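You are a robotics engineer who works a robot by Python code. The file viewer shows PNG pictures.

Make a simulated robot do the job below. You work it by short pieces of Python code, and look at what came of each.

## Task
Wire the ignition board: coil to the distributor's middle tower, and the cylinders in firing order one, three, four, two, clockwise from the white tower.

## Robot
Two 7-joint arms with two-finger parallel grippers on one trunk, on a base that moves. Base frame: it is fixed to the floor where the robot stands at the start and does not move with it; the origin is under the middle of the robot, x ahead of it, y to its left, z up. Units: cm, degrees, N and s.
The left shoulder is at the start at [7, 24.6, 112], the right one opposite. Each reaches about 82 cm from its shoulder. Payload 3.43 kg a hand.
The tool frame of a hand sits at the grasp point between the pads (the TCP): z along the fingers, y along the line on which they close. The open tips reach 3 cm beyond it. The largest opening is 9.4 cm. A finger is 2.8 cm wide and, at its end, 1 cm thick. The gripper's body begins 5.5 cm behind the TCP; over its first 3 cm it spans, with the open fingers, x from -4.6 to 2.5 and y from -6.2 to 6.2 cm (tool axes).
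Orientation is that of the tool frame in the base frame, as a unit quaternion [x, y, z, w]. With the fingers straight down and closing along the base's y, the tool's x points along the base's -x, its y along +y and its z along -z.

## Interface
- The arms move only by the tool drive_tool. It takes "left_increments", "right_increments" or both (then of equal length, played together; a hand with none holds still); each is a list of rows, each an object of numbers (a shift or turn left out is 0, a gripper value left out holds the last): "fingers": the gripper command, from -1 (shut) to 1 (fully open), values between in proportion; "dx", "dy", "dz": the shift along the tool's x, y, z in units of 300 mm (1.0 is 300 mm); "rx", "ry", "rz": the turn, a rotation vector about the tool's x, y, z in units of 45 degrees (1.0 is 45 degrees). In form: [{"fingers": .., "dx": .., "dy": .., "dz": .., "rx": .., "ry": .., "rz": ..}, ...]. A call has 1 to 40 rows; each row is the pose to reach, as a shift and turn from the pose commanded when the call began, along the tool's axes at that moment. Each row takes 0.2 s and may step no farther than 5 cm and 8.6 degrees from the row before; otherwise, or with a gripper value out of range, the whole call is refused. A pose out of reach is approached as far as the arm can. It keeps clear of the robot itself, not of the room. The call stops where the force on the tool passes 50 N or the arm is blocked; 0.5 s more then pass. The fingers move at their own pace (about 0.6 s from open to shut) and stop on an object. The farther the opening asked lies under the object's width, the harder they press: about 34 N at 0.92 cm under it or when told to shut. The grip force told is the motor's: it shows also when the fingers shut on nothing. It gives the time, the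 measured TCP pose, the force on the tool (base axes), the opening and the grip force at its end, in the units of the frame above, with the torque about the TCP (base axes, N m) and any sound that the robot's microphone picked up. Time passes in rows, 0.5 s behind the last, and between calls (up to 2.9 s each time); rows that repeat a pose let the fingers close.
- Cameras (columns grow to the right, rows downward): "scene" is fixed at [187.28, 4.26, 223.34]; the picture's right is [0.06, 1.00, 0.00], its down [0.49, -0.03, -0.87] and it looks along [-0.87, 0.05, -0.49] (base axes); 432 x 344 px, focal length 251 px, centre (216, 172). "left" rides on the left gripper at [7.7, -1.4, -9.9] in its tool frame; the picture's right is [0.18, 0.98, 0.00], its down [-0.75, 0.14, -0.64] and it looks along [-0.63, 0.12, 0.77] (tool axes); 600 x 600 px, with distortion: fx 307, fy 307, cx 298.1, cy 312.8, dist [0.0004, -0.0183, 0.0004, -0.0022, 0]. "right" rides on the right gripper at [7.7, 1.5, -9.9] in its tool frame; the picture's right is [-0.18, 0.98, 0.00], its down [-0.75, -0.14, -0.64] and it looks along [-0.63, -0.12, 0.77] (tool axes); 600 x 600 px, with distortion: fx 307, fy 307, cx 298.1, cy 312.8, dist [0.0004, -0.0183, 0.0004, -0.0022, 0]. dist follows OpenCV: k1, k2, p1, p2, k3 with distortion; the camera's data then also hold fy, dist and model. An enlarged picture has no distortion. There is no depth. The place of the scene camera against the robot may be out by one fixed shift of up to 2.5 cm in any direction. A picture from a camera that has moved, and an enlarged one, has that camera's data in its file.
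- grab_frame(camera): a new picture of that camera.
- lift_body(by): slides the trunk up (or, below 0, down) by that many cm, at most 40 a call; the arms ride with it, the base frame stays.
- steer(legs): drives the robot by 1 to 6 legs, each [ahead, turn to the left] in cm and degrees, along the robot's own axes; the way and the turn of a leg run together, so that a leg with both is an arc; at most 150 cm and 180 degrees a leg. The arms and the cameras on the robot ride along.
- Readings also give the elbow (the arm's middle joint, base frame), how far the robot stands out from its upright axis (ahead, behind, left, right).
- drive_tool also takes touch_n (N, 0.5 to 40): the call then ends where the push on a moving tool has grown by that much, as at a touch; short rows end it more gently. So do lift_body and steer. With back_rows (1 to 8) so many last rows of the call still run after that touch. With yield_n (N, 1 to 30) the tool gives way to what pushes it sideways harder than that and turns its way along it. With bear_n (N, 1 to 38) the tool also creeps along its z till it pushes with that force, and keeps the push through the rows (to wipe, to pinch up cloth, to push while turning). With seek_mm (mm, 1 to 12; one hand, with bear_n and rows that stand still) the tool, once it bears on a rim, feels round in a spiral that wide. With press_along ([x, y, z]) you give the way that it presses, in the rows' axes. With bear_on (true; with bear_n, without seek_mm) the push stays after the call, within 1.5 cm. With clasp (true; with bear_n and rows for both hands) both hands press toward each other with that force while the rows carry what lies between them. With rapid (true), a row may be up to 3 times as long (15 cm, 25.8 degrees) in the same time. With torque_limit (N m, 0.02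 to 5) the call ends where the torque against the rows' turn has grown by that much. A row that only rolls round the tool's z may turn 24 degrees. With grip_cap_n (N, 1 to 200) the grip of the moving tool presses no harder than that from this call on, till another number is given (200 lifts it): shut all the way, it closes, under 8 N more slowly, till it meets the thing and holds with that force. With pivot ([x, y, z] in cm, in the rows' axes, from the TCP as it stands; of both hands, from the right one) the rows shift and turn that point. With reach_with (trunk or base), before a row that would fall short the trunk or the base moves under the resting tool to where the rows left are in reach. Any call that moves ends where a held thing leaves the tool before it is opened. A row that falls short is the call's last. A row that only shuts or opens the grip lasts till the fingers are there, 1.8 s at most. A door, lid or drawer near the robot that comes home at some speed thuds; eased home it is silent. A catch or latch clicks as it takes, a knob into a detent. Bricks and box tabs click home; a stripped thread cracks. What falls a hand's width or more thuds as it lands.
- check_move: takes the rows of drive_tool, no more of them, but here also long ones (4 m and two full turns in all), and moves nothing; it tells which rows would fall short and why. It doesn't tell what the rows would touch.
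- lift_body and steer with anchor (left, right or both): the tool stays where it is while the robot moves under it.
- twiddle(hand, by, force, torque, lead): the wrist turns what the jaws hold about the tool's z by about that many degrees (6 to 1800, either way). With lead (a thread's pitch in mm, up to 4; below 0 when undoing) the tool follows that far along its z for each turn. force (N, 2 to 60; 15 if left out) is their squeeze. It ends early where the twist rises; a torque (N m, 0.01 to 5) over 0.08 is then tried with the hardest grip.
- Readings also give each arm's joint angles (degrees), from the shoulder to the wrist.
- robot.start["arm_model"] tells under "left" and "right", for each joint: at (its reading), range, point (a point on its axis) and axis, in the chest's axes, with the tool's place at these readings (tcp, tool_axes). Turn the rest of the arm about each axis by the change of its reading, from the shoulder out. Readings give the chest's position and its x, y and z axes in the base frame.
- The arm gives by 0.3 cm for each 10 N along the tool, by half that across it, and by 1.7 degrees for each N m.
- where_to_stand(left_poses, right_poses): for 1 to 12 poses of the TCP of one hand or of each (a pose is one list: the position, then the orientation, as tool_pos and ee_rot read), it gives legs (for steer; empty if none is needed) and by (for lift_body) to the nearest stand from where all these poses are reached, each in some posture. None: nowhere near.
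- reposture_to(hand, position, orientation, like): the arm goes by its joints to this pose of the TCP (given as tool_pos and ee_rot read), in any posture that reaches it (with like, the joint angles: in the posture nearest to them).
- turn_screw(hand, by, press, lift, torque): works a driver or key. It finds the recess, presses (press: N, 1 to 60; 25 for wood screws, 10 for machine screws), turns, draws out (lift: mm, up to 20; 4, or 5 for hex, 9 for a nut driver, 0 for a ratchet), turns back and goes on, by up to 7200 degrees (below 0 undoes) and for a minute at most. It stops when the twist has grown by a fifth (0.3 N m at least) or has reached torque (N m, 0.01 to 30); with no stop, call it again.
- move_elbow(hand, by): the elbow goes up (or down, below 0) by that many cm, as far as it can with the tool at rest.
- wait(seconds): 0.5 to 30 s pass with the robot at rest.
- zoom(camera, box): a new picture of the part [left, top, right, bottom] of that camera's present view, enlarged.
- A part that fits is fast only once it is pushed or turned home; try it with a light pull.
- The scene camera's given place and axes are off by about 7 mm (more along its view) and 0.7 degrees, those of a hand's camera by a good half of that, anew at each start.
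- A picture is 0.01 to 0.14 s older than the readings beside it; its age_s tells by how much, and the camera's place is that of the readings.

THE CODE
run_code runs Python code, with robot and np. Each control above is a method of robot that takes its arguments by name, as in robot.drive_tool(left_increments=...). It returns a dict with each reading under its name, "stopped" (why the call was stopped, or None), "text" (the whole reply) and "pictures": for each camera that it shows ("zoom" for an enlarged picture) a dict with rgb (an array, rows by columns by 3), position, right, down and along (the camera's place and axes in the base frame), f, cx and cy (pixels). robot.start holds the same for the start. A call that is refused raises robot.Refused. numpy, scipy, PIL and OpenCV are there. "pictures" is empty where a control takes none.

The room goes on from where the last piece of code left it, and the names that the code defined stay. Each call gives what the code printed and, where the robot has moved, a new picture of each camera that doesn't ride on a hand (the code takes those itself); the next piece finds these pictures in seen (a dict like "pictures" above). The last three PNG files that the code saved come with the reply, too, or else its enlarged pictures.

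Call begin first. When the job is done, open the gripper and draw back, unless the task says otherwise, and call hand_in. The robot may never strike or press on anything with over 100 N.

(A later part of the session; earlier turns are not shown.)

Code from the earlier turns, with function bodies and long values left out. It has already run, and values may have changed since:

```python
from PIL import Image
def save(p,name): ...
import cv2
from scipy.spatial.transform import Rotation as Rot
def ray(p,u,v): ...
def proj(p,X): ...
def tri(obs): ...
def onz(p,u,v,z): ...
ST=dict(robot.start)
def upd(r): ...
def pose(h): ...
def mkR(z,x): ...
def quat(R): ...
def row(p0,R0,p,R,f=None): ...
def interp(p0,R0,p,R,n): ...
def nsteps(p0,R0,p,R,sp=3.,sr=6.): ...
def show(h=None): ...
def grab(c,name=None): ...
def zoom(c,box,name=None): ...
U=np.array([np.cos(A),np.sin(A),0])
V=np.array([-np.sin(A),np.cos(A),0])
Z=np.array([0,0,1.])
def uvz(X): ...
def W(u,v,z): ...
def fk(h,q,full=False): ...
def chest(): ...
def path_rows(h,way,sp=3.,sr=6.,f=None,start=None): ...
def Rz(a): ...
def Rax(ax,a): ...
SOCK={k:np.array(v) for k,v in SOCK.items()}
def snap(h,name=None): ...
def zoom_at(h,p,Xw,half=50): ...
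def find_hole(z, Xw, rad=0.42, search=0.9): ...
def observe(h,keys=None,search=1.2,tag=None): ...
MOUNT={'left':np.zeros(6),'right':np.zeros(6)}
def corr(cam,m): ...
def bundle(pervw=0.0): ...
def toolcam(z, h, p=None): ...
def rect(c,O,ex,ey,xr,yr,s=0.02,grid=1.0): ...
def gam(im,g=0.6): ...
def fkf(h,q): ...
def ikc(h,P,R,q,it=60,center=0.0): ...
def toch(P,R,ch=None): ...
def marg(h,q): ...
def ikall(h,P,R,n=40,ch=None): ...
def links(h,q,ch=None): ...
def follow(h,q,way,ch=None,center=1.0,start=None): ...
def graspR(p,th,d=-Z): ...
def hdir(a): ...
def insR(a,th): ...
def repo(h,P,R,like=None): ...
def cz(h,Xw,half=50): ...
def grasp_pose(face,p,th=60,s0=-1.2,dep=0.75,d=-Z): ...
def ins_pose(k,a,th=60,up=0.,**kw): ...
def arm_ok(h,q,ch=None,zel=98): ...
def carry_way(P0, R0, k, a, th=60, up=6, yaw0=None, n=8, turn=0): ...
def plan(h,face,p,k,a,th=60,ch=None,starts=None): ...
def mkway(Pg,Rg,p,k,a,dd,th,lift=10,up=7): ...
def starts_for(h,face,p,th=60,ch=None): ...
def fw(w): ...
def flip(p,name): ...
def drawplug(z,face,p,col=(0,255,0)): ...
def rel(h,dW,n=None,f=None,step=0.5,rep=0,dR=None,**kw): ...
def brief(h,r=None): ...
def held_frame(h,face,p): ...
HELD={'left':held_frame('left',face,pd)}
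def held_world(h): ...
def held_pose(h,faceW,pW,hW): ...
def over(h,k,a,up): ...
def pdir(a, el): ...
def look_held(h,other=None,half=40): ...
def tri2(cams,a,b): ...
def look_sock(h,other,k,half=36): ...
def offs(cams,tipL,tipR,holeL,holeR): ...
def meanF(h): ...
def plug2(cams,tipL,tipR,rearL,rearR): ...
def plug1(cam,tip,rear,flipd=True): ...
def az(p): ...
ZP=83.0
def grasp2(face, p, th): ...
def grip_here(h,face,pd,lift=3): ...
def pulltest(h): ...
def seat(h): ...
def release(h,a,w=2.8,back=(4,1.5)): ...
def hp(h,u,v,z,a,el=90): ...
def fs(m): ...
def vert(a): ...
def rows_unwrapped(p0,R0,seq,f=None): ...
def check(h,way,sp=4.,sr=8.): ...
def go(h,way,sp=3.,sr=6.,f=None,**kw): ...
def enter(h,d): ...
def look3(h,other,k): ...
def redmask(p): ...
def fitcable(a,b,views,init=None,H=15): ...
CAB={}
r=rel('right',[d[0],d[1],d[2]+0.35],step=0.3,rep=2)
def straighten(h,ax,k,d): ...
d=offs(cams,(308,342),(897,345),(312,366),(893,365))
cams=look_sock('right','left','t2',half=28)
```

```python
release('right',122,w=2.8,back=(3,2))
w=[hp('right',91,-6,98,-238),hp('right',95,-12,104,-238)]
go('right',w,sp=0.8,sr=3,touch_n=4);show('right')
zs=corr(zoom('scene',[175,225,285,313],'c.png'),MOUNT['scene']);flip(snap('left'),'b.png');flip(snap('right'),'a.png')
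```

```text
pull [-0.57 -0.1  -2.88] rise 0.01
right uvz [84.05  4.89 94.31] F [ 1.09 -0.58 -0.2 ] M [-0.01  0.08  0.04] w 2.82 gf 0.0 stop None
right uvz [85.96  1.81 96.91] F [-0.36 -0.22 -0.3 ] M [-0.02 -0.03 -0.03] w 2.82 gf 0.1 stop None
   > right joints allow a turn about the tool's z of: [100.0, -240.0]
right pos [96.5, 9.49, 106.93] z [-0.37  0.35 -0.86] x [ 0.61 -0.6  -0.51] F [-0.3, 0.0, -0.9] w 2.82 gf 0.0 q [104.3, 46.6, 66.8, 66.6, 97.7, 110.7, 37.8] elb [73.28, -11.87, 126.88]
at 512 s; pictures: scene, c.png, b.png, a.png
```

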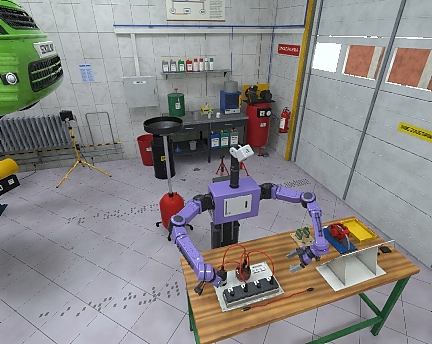

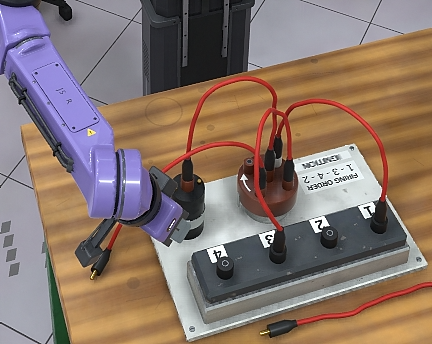

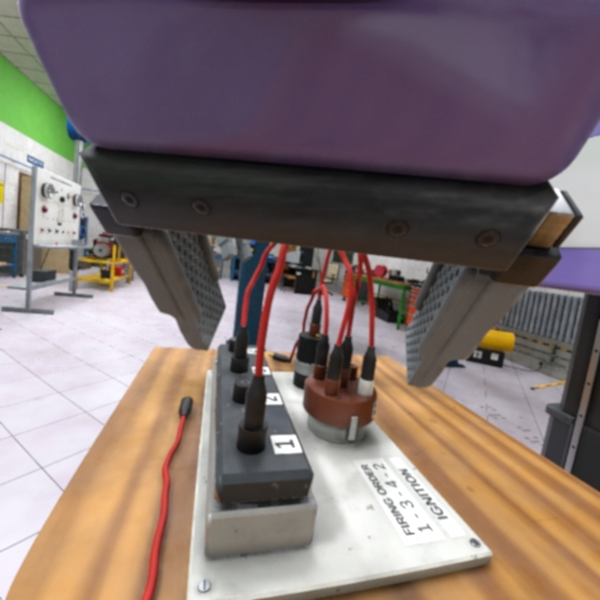

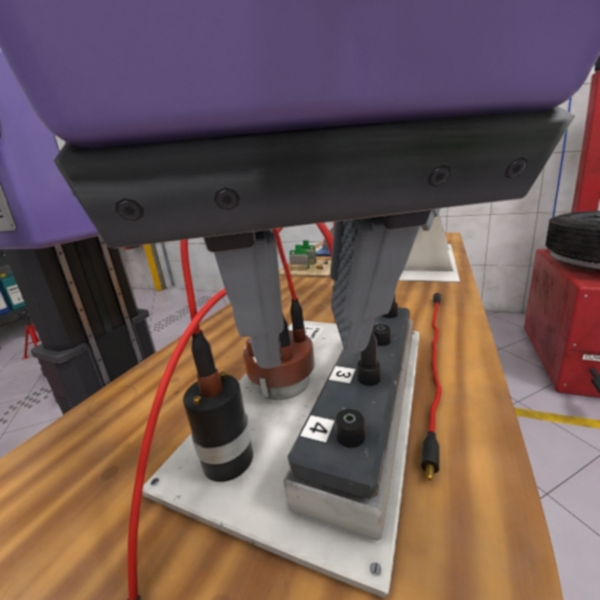

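```python
c0=onz(zs,99,266,ZP);print(uvz(c0))
w=[(W(93,-20,104),vert(-40)),(c0+W(3.5,-1.5,16),graspR(hdir(-20),5))];t=check('right',w);print(t)
if 'every row' in t: go('right',w,sp=2,f=fw(6));show('right')
p=corr(snap('right','b.png'),MOUNT['right']);z=cz('right',c0,50);flip(z,'a.png')
```

```text
[ 83.35 -20.33  83.  ]
every row is in reach
right pos [89.37, -0.72, 98.89] z [ 0.09 -0.01 -1.  ] x [ 0.99 -0.11  0.09] F [0.5, -0.8, 0.9] w 5.99 gf 0.0 q [116.3, 75.1, 52.8, 111.4, 62.0, 87.6, 29.9] elb [63.85, -22.5, 125.34]
at 515 s; pictures: scene, b.png, a.png
```

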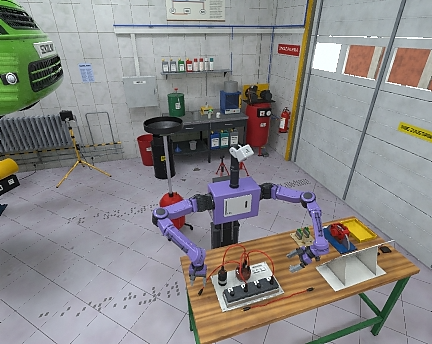

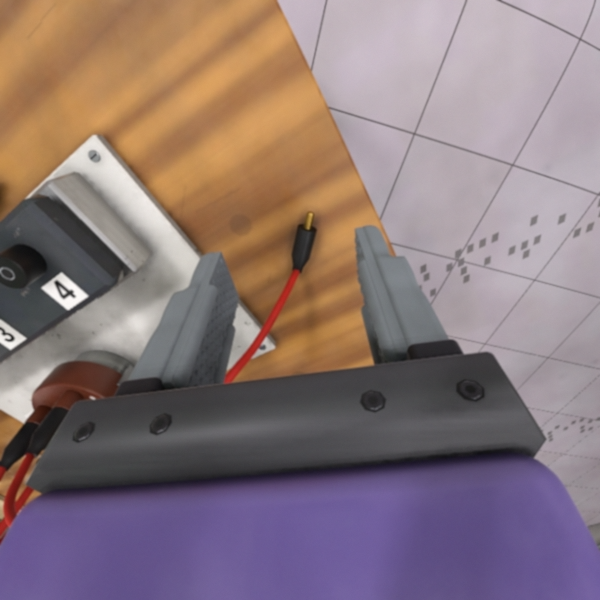

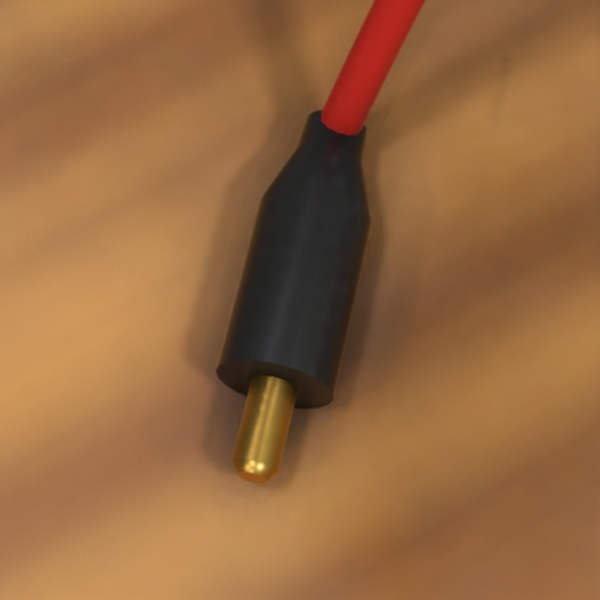

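```python
face,pd=plug1(z,(255,474),(338,124));a0=az(pd);th=15
Pg,Rg=grasp_pose(face,pd,th,s0=-3.0,dep=0.9)
HELD['right']=(Rg.T@(face-Pg),Rg.T@pd);print(HELD['right'],uvz(Pg))
appr=[(Pg+8*Z+pd*3,Rg),(Pg+3*Z+pd*0.7,Rg),(Pg,Rg)]
for a in(90,105,115):
    carry=[(Pg+3*Z,Rg),held_pose('right',W(87,-20,95),*pdir(a0-10,35)),held_pose('right',W(92,-12,98),*pdir(a+180,90)),over('right','c4',a,5),over('right','c4',a,0)]
    print(a,check('right',appr+carry))
ok=go('right',appr[:2],sp=1.5,sr=4,f=fw(3.4))
go('right',[(Pg+1.3*Z,Rg)],sp=1,touch_n=4);brief('right')
z=corr(zoom('right',[200,190,400,390]),MOUNT['right']);Image.fromarray(drawplug(z,face,pd)[::-1,::-1]).save('a.png');zoom('scene',[180,245,250,301],'c.png')
```

```text
tip [ 85.33 -22.21  83.  ] rear [ 81.14 -18.32  83.  ] len 5.71 az -42.9
(array([1.73, 0.  , 2.86]), array([0.97, 0.  , 0.26])) [ 82.57 -19.64  85.31]
90 every row is in reach
105 every row is in reach
115 every row is in reach
right uvz [ 82.56 -19.67  86.47] F [ 0.07 -0.12 -0.7 ] M [-0.01  0.01 -0.01] w 3.43 gf 0.1 stop None
at 519 s; pictures: scene, a.png, c.png
```

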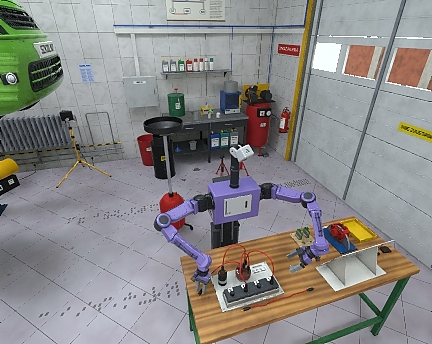

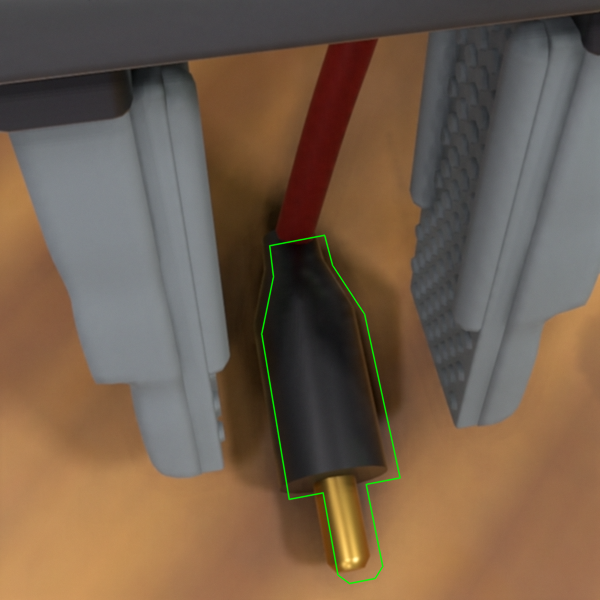

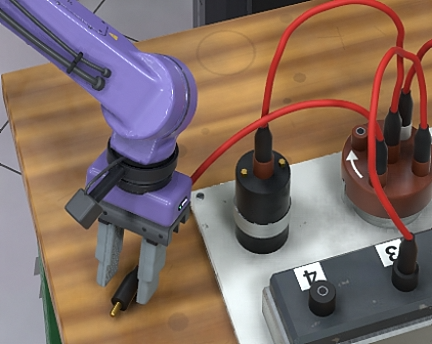

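```python
grip_here('right',face-0.08*pd,pd,lift=2)
a=112
if 1.4<ST['right_grip_width']<1.8:
    carry=[held_pose('right',W(87,-20,95),*pdir(a0-10,35)),held_pose('right',W(93,-12,98),*pdir(a+180,90)),over('right','c4',a,5),over('right','c4',a,2.8)]
    t=check('right',carry);print(t)
    if 'every row' in t: go('right',carry,sp=1.2,sr=3.5);show('right')
w=[(W(101,33,103),insR(-102,45))];t=check('left',w);print(t)
if 'every row' in t: go('left',w,sp=2)
zoom('scene',[175,225,285,313],'b.png');cams=look3('right','left','c4')
```

```text
right uvz [ 82.62 -19.64  85.18] F [ 0.07 -0.12  0.2 ] M [ 0.01 -0.01 -0.02] w 3.43 gf 0.1 stop stopped in row 15 (right hand): the force on the tool changed by as much as was asked; the commanded pose now lies on the row's line, as far along as the tool got
right uvz [ 82.49 -19.73  85.4 ] F [ 0.26  0.66 -0.2 ] M [ 0.02 -0.    0.03] w 1.54 gf 34.2 stop None
(array([1.65, 0.  , 2.91]), array([0.97, 0.  , 0.26]))
right uvz [ 82.52 -19.62  87.42] F [-0.15  0.24 -0.2 ] M [ 0.02 -0.    0.  ] w 1.54 gf 34.1 stop None
   > right joints allow a turn about the tool's z of: [100.0, -360.0]
every row is in reach
right pos [94.14, 16.86, 96.76] z [-0.56  0.79 -0.27] x [ 0.16 -0.22 -0.96] F [0.0, 0.0, 0.1] w 1.54 gf 33.9 q [77.6, 33.9, 68.9, 41.8, 133.9, 118.5, 20.4] elb [75.41, -5.94, 116.26]
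every row is in reach
at 535 s; pictures: scene, b.png, a.png, c.png
```

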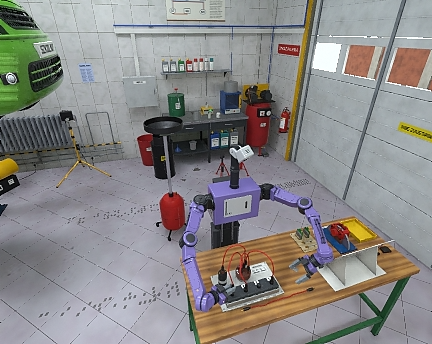

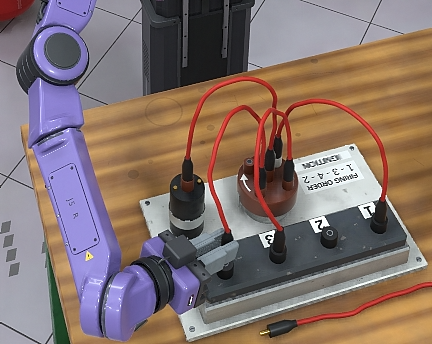

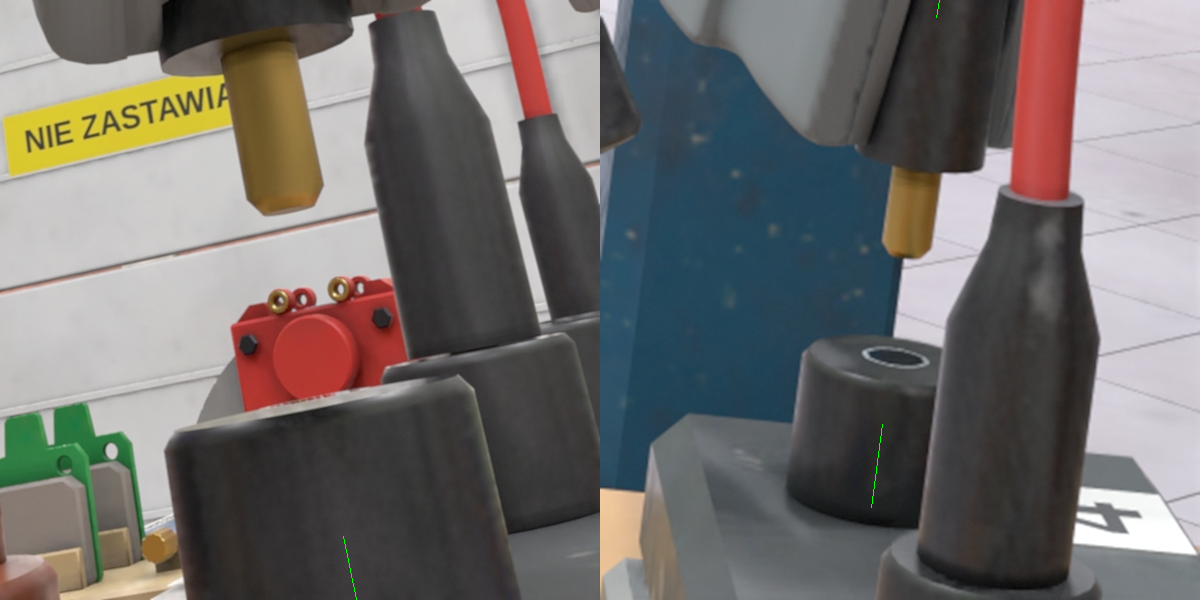

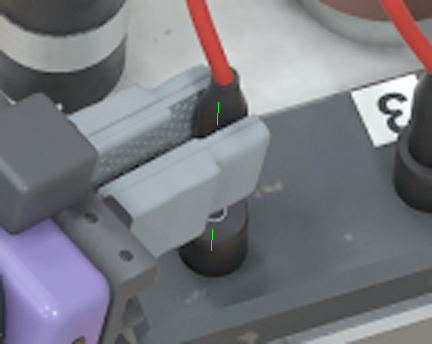

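```python
d=offs(cams,(287,207),(906,253),(318,403),(895,357))
r=rel('right',[d[0],d[1],d[2]+0.3],step=0.3,rep=2);brief('right',r)
cams=look3('right','left','c4')
```

```text
tip [94.37 -3.54 93.05] [0.0, 0.0] hole [94.33 -3.66 91.51] [0.02, 0.02] d [-0.04 -0.11 -1.53]
right uvz [95.32 -6.08 95.43] F [-0.02 -0.1  -0.1 ] M [0.01 0.03 0.01] w 1.54 gf 33.8 stop None
   > right joints allow a turn about the tool's z of: [160.0, -190.0]
at 536 s; pictures: scene, a.png, c.png
```

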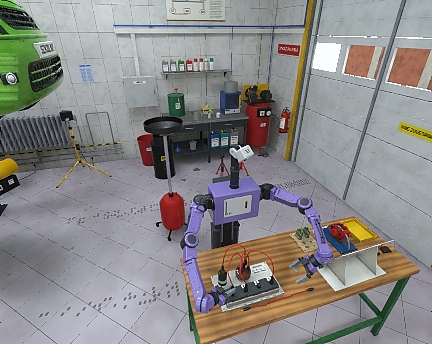

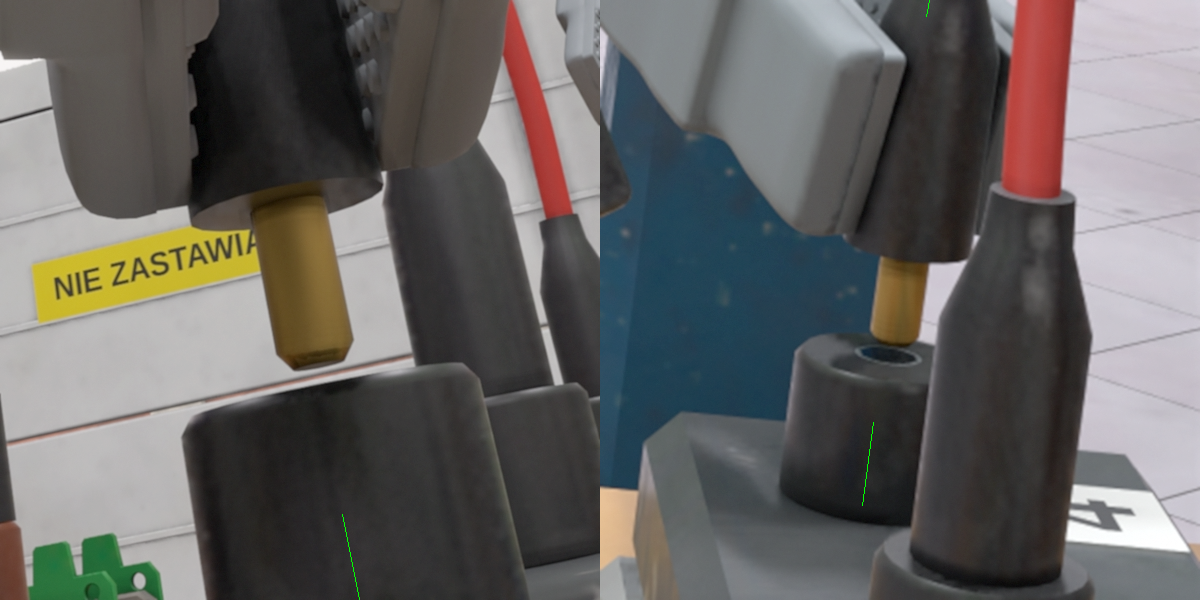

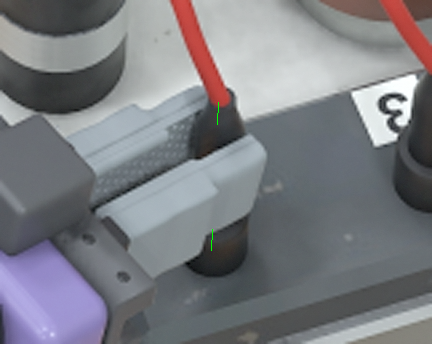

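```python
d=offs(cams,(317,361),(894,340),(329,393),(888,355))
if enter('right',d): print(seat('right'))
cams=look3('right','left','c4')
```

```text
tip [94.29 -3.36 91.81] [0.03, 0.03] hole [94.34 -3.43 91.55] [0.05, 0.05] d [ 0.06 -0.07 -0.26]
right uvz [95.37 -6.05 94.38] F [0.7  0.34 0.3 ] M [0.03 0.08 0.  ] w 1.54 gf 33.8 stop stopped in row 15 (right hand): the force on the tool changed by as much as was asked; the commanded pose now lies on the row's line, as far along as the tool got
   > right joints allow a turn about the tool's z of: [160.0, -190.0]
   > stopped in row 15 (right hand): the force on the tool changed by as much as was asked; the commanded pose now lies on the row's line, as far along as the tool got
depth 0.77
right uvz [95.44 -6.1  93.63] F [ 0.89 -2.27 15.8 ] M [0.29 0.22 0.05] w 1.54 gf 33.6 stop None
   > right joints allow a turn about the tool's z of: [170.0, -190.0]
   > heard: snap
True
at 544 s; pictures: scene, a.png, c.png
```

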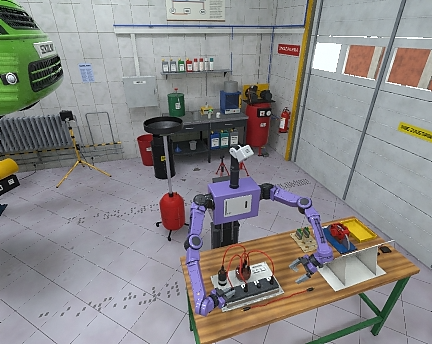

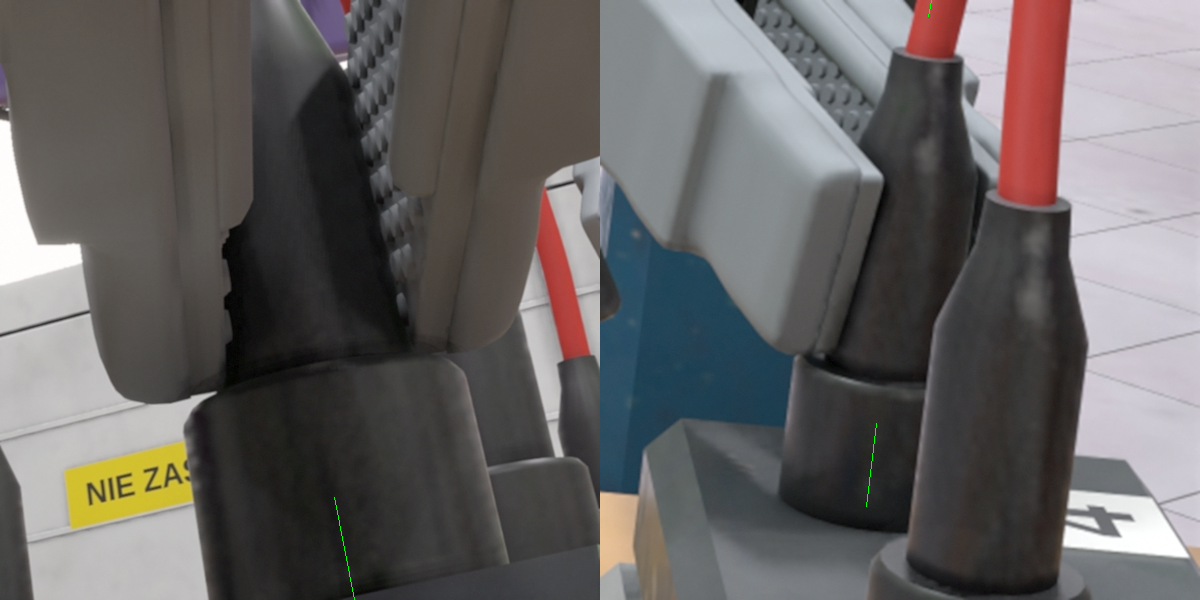

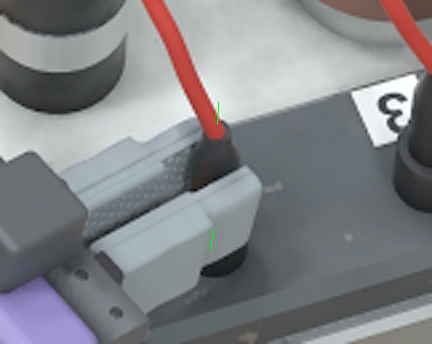

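```python
release('right',112,w=3.2,back=(5,0))
w=[(W(95,-18,104),insR(100,15))];t=check('right',w);print(t)
go('right',w,sp=1.5,f=1.0);show('right')
CV=[corr(zoom('scene',[208,228,288,292]),MOUNT['scene']),corr(zoom('right',[200,40,560,400]),MOUNT['right'])]
w=[(W(100,38,106),insR(-102,15))];t=check('left',w);print(t)
if 'every row' in t: go('left',w,sp=2)
CV.append(corr(zoom('left',[110,60,410,360]),MOUNT['left']))
def fitall():
    for nm,a,b in[('A0','coil','m'),('A1','w','c1'),('A3','t3','c3'),('A4','t2','c4')]:
        ini=CAB[nm][np.linspace(0,40,7).round().astype(int)] if nm in('A1','A3') else None
        CAB[nm],c=fitcable(a,b,CV,ini,H=16 if nm=='A0' else 15);print(nm,round(c,1));print(uvz(CAB[nm][::4]).round(1).tolist())
    ims=[]
    for v in CV:
        im=np.asarray(v['rgb']).astype(np.uint8).copy()
        for C in CAB.values(): cv2.polylines(im,[proj(v,C).round().astype(np.int32)],False,(0,255,0),1)
        ims.append(cv2.resize(im if v is CV[0] else im[::-1,::-1],(int(500*im.shape[1]/im.shape[0]),500)))
    Image.fromarray(np.hstack(ims)).save('a.png')
fitall()
```

```text
pull [-0.72  0.5  -3.11] rise 0.04
right uvz [95.39 -6.06 93.61] F [-0.85  0.31  0.1 ] M [-0.01  0.    0.01] w 3.24 gf 0.1 stop None
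right uvz [96.4  -8.6  94.67] F [0.8  0.32 0.4 ] M [ 0.01  0.06 -0.02] w 3.24 gf 0.0 stop None
   > right hand out of reach, approached as far as the arm can: row 6 (row 6: the arm is stretched; short by 0.5 cm and 0.0 degrees)
   > right joints allow a turn about the tool's z of: [180.0, -170.0]
every row is in reach
right pos [96.61, 4.86, 103.96] z [-0.39  0.88 -0.26] x [ 0.1  -0.24 -0.97] F [0.5, 0.6, -0.3] w 9.41 gf 0.1 q [86.0, 51.9, 68.2, 49.4, 133.8, 121.2, 24.9] elb [72.44, -14.19, 119.82]
every row is in reach
A0 65.8
[[80.7, -5.1, 99.1], [80.2, -4.8, 103.3], [80.8, -3.5, 106.7], [83.4, -0.9, 108.7], [85.6, 2.4, 110.8], [85.4, 5.6, 112.3], [82.7, 7.8, 111.3], [80.6, 8.8, 108.2], [80.8, 9.0, 104.3], [80.8, 8.9, 100.3], [80.6, 8.9, 96.5]]
A1 3.0
[[78.2, 11.3, 95.9], [78.8, 11.3, 99.6], [80.1, 11.9, 103.0], [81.7, 13.3, 106.0], [84.1, 15.2, 108.3], [87.2, 17.0, 109.5], [90.5, 18.9, 109.0], [93.0, 20.4, 106.9], [94.1, 21.4, 103.5], [94.3, 21.7, 99.7], [94.2, 21.7, 95.9]]
A3 3.1
[[83.0, 11.3, 95.9], [82.6, 11.2, 99.6], [82.1, 10.4, 103.3], [82.4, 8.8, 106.7], [84.1, 6.5, 109.1], [86.8, 4.1, 110.0], [89.7, 2.1, 108.7], [92.0, 1.0, 105.9], [93.4, 1.4, 102.5], [94.1, 3.3, 99.3], [94.3, 4.7, 95.9]]
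A4 57.1
[[83.0, 6.5, 95.9], [82.9, 6.6, 99.6], [82.7, 6.3, 103.4], [83.4, 5.6, 107.0], [86.2, 5.0, 109.1], [89.7, 4.1, 109.2], [91.6, 1.8, 107.4], [92.1, -1.8, 105.1], [92.3, -5.1, 102.8], [93.4, -5.0, 99.7], [94.4, -3.8, 95.9]]
at 555 s; pictures: scene, a.png
```

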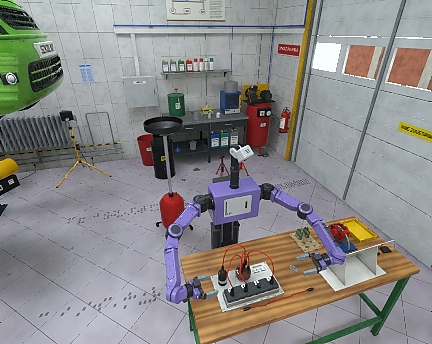

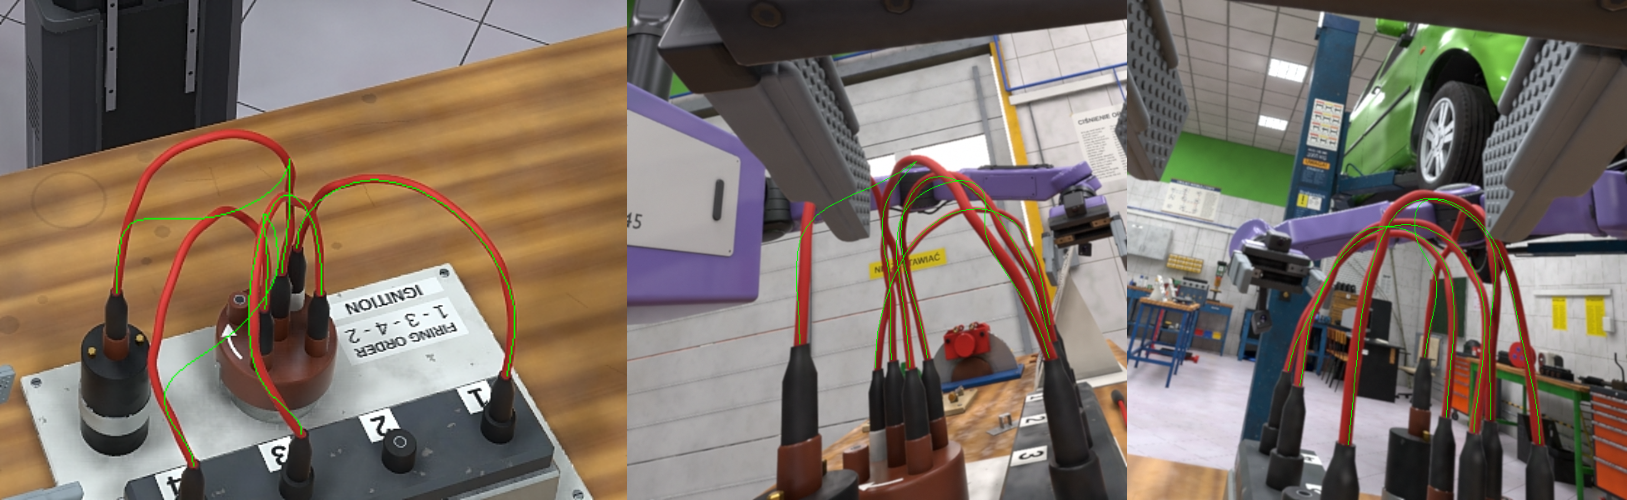

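```python
w=[(W(92,38,110),insR(-95,50))];t=check('left',w);print(t);go('left',w,sp=2);show('left')
zs=corr(zoom('scene',[270,220,400,324],'c.png'),MOUNT['scene'])
pr=corr(zoom('right',[150,100,350,300]),MOUNT['right']);flip(pr,'b.png')
```

```text
every row is in reach
left pos [80.44, 58.76, 110.03] z [ 0.09 -0.64 -0.76] x [-0.11  0.76 -0.65] F [-0.7, 0.0, -0.2] w 9.4 gf 0.1 q [118.1, 59.0, 56.8, 92.0, -12.9, -81.6, -55.0] elb [45.46, 75.94, 129.09]
at 557 s; pictures: scene, c.png, b.png
```

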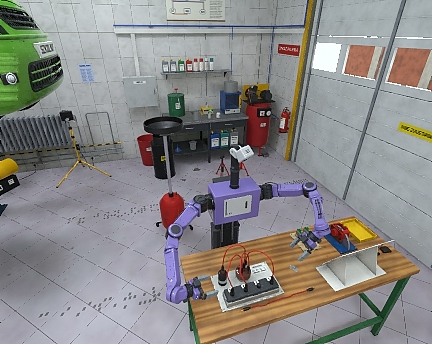

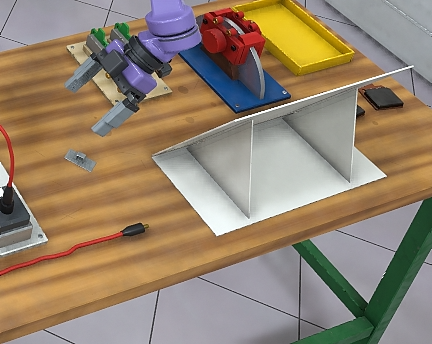

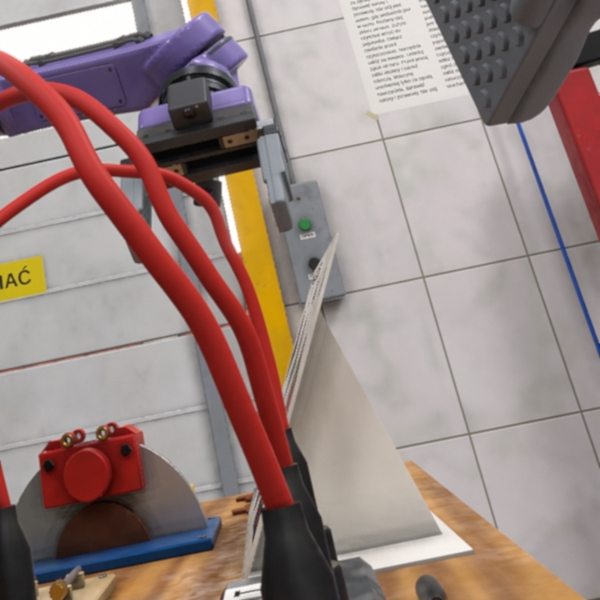

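```python
for n,a in dict(frontL=(153,156),backL=(217,236),backR=(387,176),plugL=(135,230),clip=(80,160)).items(): print(n,uvz(onz(zs,*a,82.3)))
b=uvz(onz(zs,153,156,82.3))
o,d=ray(pr,599-338,599-233);t=(b[1]-o@V)/(d@V);print('top near corner',uvz(o+t*d), proj(zs,o+t*d))
s0=robot.start['pictures']['scene'];a=np.asarray(s0['rgb']).astype(np.uint8);b=np.asarray(seen['scene']['rgb']).astype(np.uint8)
Image.fromarray(np.hstack([a[205:305,280:425],b[205:305,280:425]])).resize((1450,500),Image.BICUBIC).save('a.png')
```

```text
frontL [87.35 60.02 82.3 ]
backL [106.47  59.97  82.3 ]
backR [105.45 101.91  82.3 ]
plugL [100.86  46.07  82.3 ]
clip [83.78 45.07 82.3 ]
top near corner [102.56  60.02 108.35] [[236.36 121.56]]
at 557 s; pictures: a.png
```

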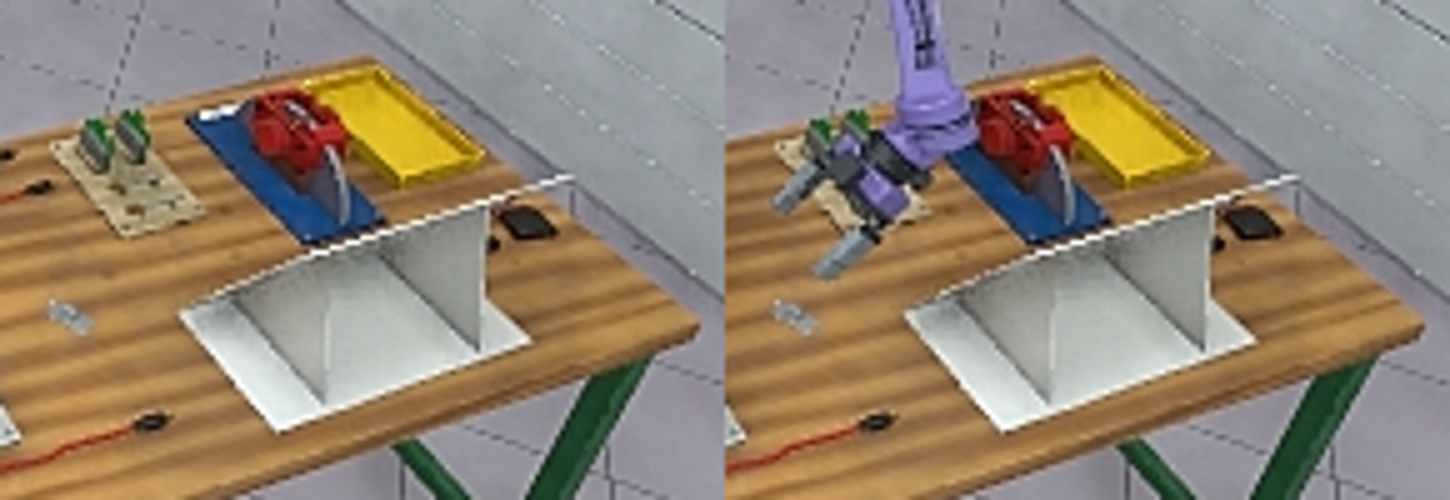

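```python
face,pd=W(100.9,47.6,ZP),V
Pg,Rg=grasp_pose(face,pd,60,s0=-1.2,dep=1.0);HELD['left']=(Rg.T@(face-Pg),Rg.T@pd)
appr=[(W(100,46,100),graspR(V,10)),(Pg+10*Z,graspR(V,45)),(Pg+5*Z,Rg),(Pg,Rg)]
carry=[(Pg+4*Z,Rg),hp('left',102,42,93,-90,30),hp('left',103,30,104,-90,75),hp('left',103,20,108,-90),hp('left',102,12,103,-95),hp('left',99,13,99,-135),hp('left',96.5,13,96,-170),over('left','c2',-170,3),over('left','c2',-170,0)]
for ub,zb in[(44,116),(47,116),(47,120),(49,118)]:
    ch=(W(ub,14.8,zb),np.stack([U,V,Z],1));print('base',ub,zb)
    q0,e=ikc('left',*toch(*appr[0],ch),ST['left_joint angles'])
    qs,ok=follow('left',q0,appr+carry,ch);L=np.array([uvz(links('left',q,ch)[[3,5]]) for q in qs])
    print('  ',e,ok,len(qs),round(min(marg('left',x) for x in qs)),qs[-1].round(0),L[-1].round(0).tolist(),'elbow min z',L[:,0,2].min().round(0),'max v',L[:,0,1].max().round(0),'min q4',min(q[3] for q in qs).round(0))
```

```text
base 44 116
   0 True 41 16 [  91.    0.   76.   47.  -13. -121.  -83.] [[80.0, 37.0, 116.0], [105.0, 15.0, 111.0]] elbow min z 116.0 max v 57.0 min q4 32.0
base 47 116
   0 True 41 25 [  92.    6.   77.   61.  -17. -115.  -80.] [[83.0, 40.0, 116.0], [105.0, 15.0, 111.0]] elbow min z 116.0 max v 59.0 min q4 51.0
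base 47 120
   0 True 41 25 [  88.    5.   76.   58.  -21. -112.  -84.] [[83.0, 39.0, 118.0], [105.0, 15.0, 111.0]] elbow min z 118.0 max v 58.0 min q4 50.0
base 49 118
   0 True 41 29 [  91.    9.   77.   67.  -21. -110.  -80.] [[85.0, 41.0, 118.0], [105.0, 15.0, 111.0]] elbow min z 118.0 max v 60.0 min q4 60.0
at 557 s; pictures: none, as the robot has not moved
```

```python
w=[(W(88,42,109),graspR(V,0))];t=check('left',w);print(t);go('left',w,sp=2)
w=[(W(88,-22,107),insR(90,48))];t=check('right',w);print(t);go('right',w,sp=2)
r=upd(robot.steer(legs=[[7,0]]));print(r['stopped'],uvz(ST['chest position']),ST['robot x, y, heading'])
r=upd(robot.lift_body(by=-3));print(r['stopped'],uvz(ST['chest position']))
w=[(W(100,46,99),graspR(V,8))];t=check('left',w);print(t)
if 'every row' in t: go('left',w,sp=2,f=fw(6))
show();z=cz('left',W(100.9,46,ZP),50);flip(z,'a.png');zoom('scene',[165,190,345,334],'c.png')
```

```text
every row is in reach
every row is in reach
None [ 47.1   14.87 122.61] [42.45, 25.7, 13.9]
None [ 46.88  14.8  119.71]
every row is in reach
left pos [86.22, 68.3, 98.79] z [-0.03  0.13 -0.99] x [-0.23  0.96  0.14] F [-0.9, 0.9, 0.2] w 6.01 gf 0.0 q [123.4, 46.4, 42.5, 95.8, -50.2, -85.5, -27.7] elb [56.65, 74.76, 129.65]
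right pos [97.64, 1.3, 104.01] z [-0.15  0.66 -0.74] x [ 0.18 -0.72 -0.67] F [0.1, -0.1, 0.0] w 9.41 gf 0.1 q [109.4, 80.3, 65.9, 91.5, 107.0, 94.2, 66.1] elb [68.72, -22.08, 120.73]
at 565 s; pictures: scene, a.png, c.png
```

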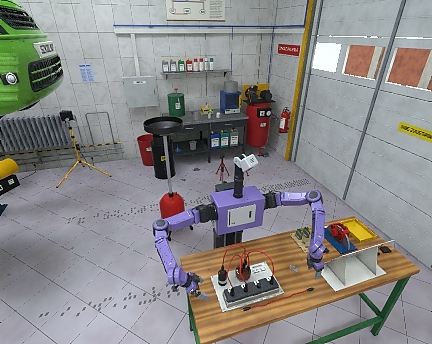

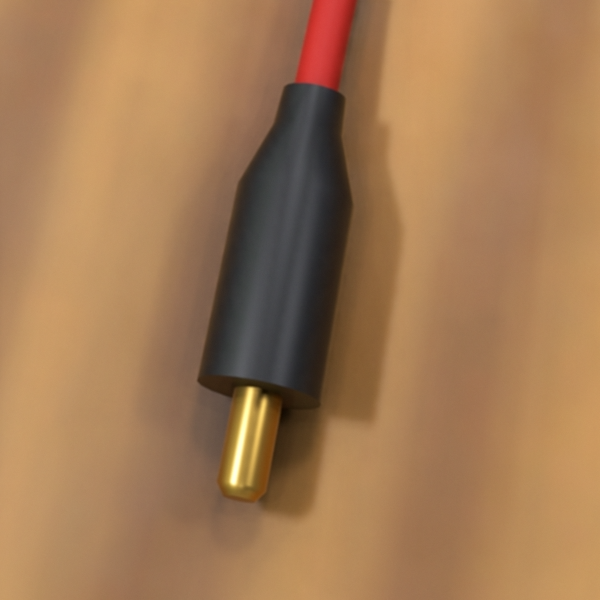

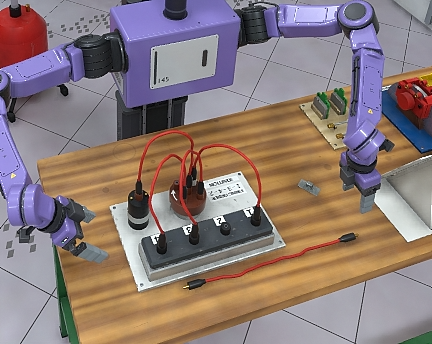

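```python
face,pd=plug1(z,(241,493),(315,95))
Pg,Rg=grasp_pose(face,pd,60,s0=-1.2,dep=1.0);a0=az(pd)
HELD['left']=(Rg.T@(face-Pg),Rg.T@pd);print(uvz(Pg),uvz(Pg-19*Rg[:,2]))
w=[(Pg+W(0,1,11),graspR(pd,45)),(Pg+6*Z,Rg)];t=check('left',w+[(Pg,Rg)]);print(t)
if 'every row' in t:
    ok=go('left',w,sp=1.5,sr=3.5,f=fw(3.4));show('left')
w=[(W(101,-20,101),insR(90,45))];t=check('right',w);print(t)
if 'every row' in t: go('right',w,sp=2)
flip(zoom('right',[200,170,400,370]),'a.png');zoom('scene',[250,235,330,299],'c.png')
```

```text
tip [101.17  48.69  83.  ] rear [101.15  43.01  83.  ] len 5.68 az 89.8
[101.16  44.3   84.69] [101.11  27.84  94.19]
every row is in reach
left pos [87.88, 66.94, 90.85] z [-0.2   0.84 -0.5 ] x [-0.12  0.48  0.87] F [0.6, -0.8, 0.2] w 3.41 gf 0.1 q [106.2, 4.4, 25.2, 77.4, -52.1, -105.9, 4.2] elb [70.55, 58.82, 124.98]
every row is in reach
at 570 s; pictures: scene, a.png, c.png
```

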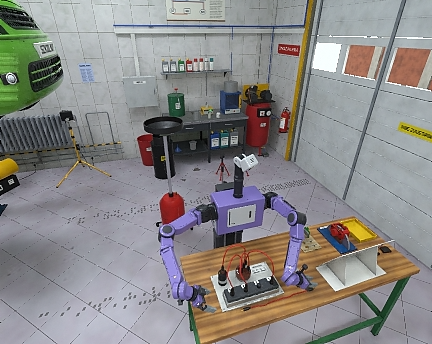

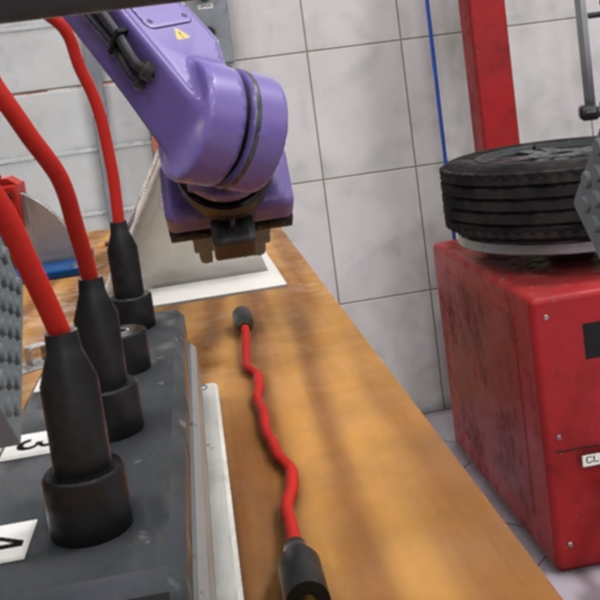

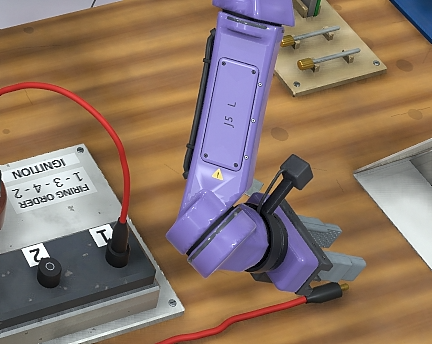

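```python
go('left',[(Pg+1.3*Z,Rg)],sp=0.7,touch_n=4);brief('left')
z=corr(zoom('left',[200,190,400,390]),MOUNT['left']);z2=cz('right',W(99,28,91),60)
Image.fromarray(np.hstack([drawplug(c,face,pd)[::-1,::-1] for c in (z,z2) if c is not None])).save('a.png');zoom('scene',[250,245,320,301],'c.png')
```

```text
left uvz [101.24  44.4   86.01] F [-0.25  0.68  0.3 ] M [-0.02  0.03  0.  ] w 3.41 gf 0.0 stop None
at 573 s; pictures: scene, a.png, c.png
```

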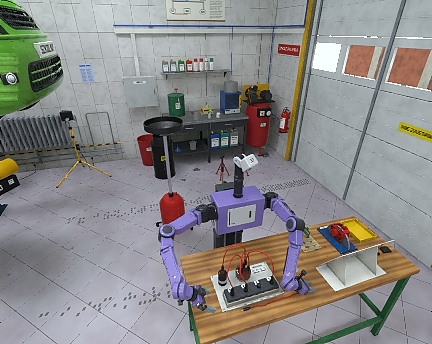

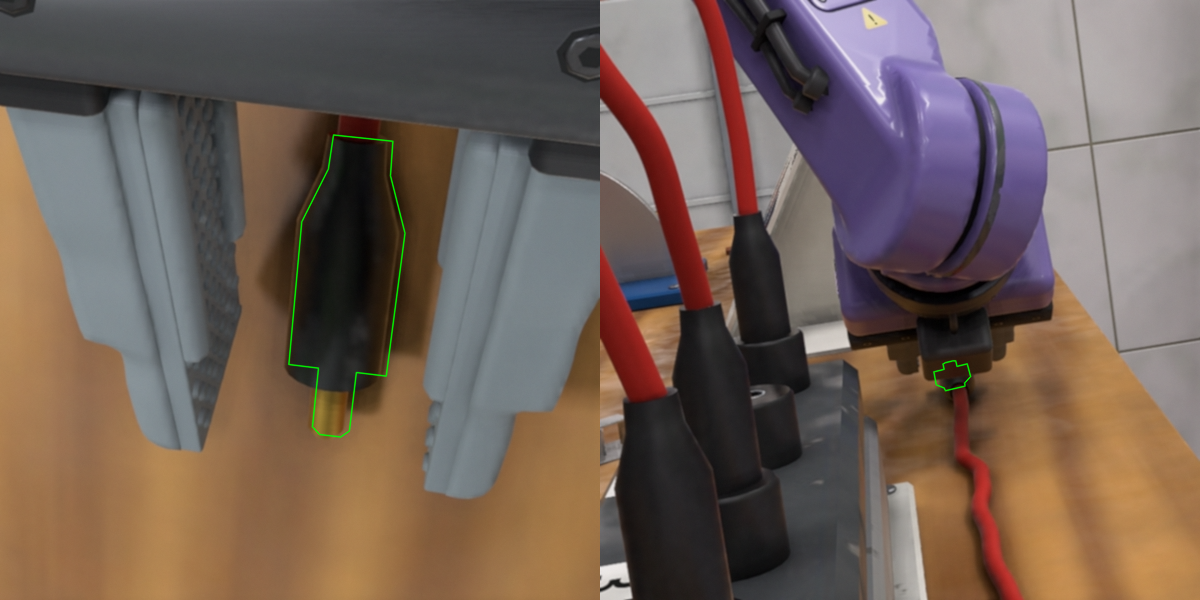

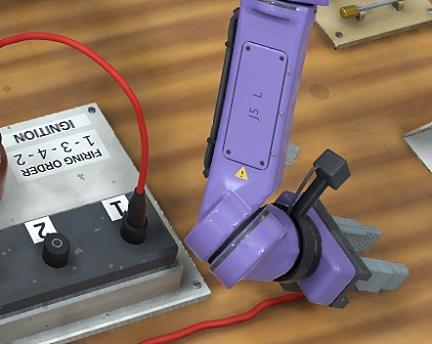

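```python
grip_here('left',face,pd,lift=3)
w=[(W(99,-26,103),insR(88,45))];t=check('right',w);print(t)
if 'every row' in t: go('right',w,sp=2)
if 1.4<ST['left_grip_width']<1.8:
    c1_=[hp('left',102,44,94,-90,30),hp('left',103,32,104,-90,75),hp('left',103,21,108,-90)]
    c2_=[hp('left',103,11,108,-90),hp('left',103,10,102,-92),hp('left',100,12,99,-135),hp('left',97,13,96,-170),over('left','c2',-170,3),over('left','c2',-170,0)]
    t=check('left',c1_+c2_);print(t)
    if 'every row' in t: go('left',c1_,sp=1.2,sr=3.5)
show();zoom('scene',[190,220,320,324],'c.png');flip(snap('right'),'b.png');cams=look_held('left',None)
```

```text
left uvz [101.28  44.45  84.68] F [-0.85  0.72  0.5 ] M [-0.02 -0.   -0.01] w 3.41 gf 0.0 stop stopped in row 16 (left hand): the force on the tool changed by as much as was asked; the commanded pose now lies on the row's line, as far along as the tool got
left uvz [101.22  44.33  84.86] F [-0.73  0.38  1.1 ] M [ 0.02  0.03 -0.02] w 1.65 gf 34.4 stop None
(array([-0.07,  0.  ,  3.54]), array([0.5 , 0.  , 0.86]))
left uvz [101.1   44.32  87.88] F [-0.02 -0.1  -1.1 ] M [0.   0.01 0.02] w 1.65 gf 33.7 stop None
   > left joints allow a turn about the tool's z of: [190.0, -180.0]
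every row is in reach
every row is in reach
left pos [94.78, 46.68, 110.81] z [ 0.12 -0.49 -0.86] x [-0.2   0.84 -0.5 ] F [0.7, 0.0, -0.5] w 1.65 gf 33.8 q [117.0, 33.7, 64.6, 83.8, -21.8, -75.2, -32.5] elb [62.06, 70.05, 129.92]
right pos [102.47, -1.76, 102.9] z [-0.14  0.69 -0.71] x [ 0.15 -0.7  -0.7 ] F [0.7, 1.0, 0.1] w 9.41 gf 0.1 q [105.8, 71.9, 63.9, 73.4, 113.1, 98.6, 54.7] elb [72.3, -19.74, 121.44]
at 588 s; pictures: scene, c.png, b.png, a.png
```

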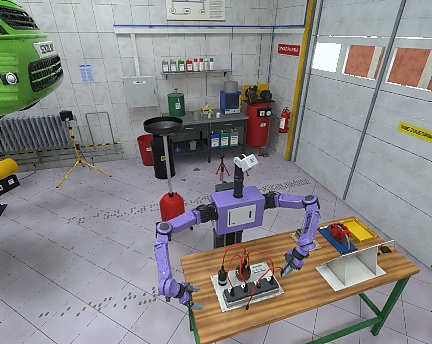

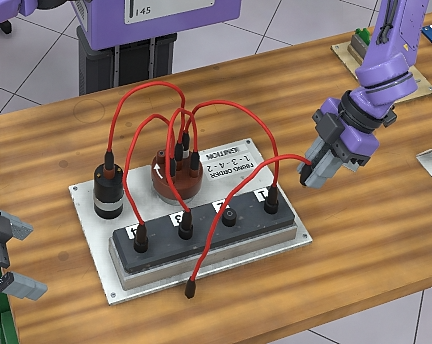

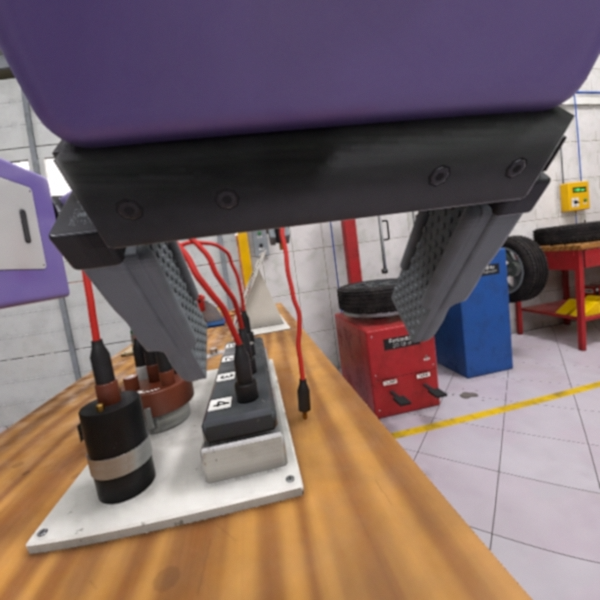

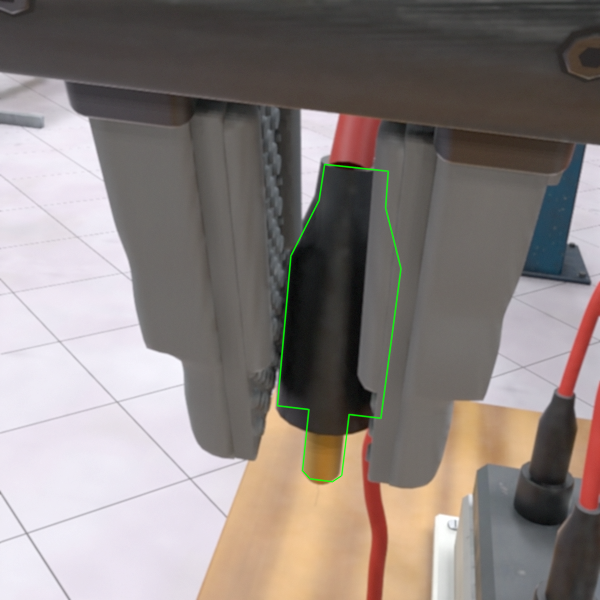

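```python
c2_=[hp('left',104,19,109.5,-90),hp('left',104,7,109.5,-90),hp('left',104,8,105,-90),hp('left',103,11,101,-92)]
c3_=[hp('left',100,12,99,-135),hp('left',97,13,96,-170),over('left','c2',-170,3)]
t=check('left',c2_+c3_);print(t)
if 'every row' in t:
    go('left',c2_,sp=1.0,sr=3);zoom('scene',[190,235,300,323],'b.png')
    go('left',c3_,sp=0.8,sr=3,touch_n=4)
show();zoom('scene',[190,235,300,323],'c.png');cams=look_held('left','right',36)
```

```text
every row is in reach
left pos [90.07, 35.86, 97.72] z [-0.46 -0.2  -0.87] x [ 0.8   0.35 -0.5 ] F [-0.8, -0.5, 0.2] w 1.65 gf 34.2 q [92.1, 5.1, 75.2, 58.7, -16.6, -114.2, -82.2] elb [70.97, 57.76, 120.08]
right pos [102.46, -1.74, 102.92] z [-0.14  0.69 -0.71] x [ 0.15 -0.7  -0.7 ] F [-0.3, -0.7, 0.1] w 9.41 gf 0.1 q [103.3, 72.1, 66.5, 73.3, 112.2, 98.6, 54.8] elb [72.18, -19.53, 121.64]
at 601 s; pictures: scene, b.png, c.png, a.png
```

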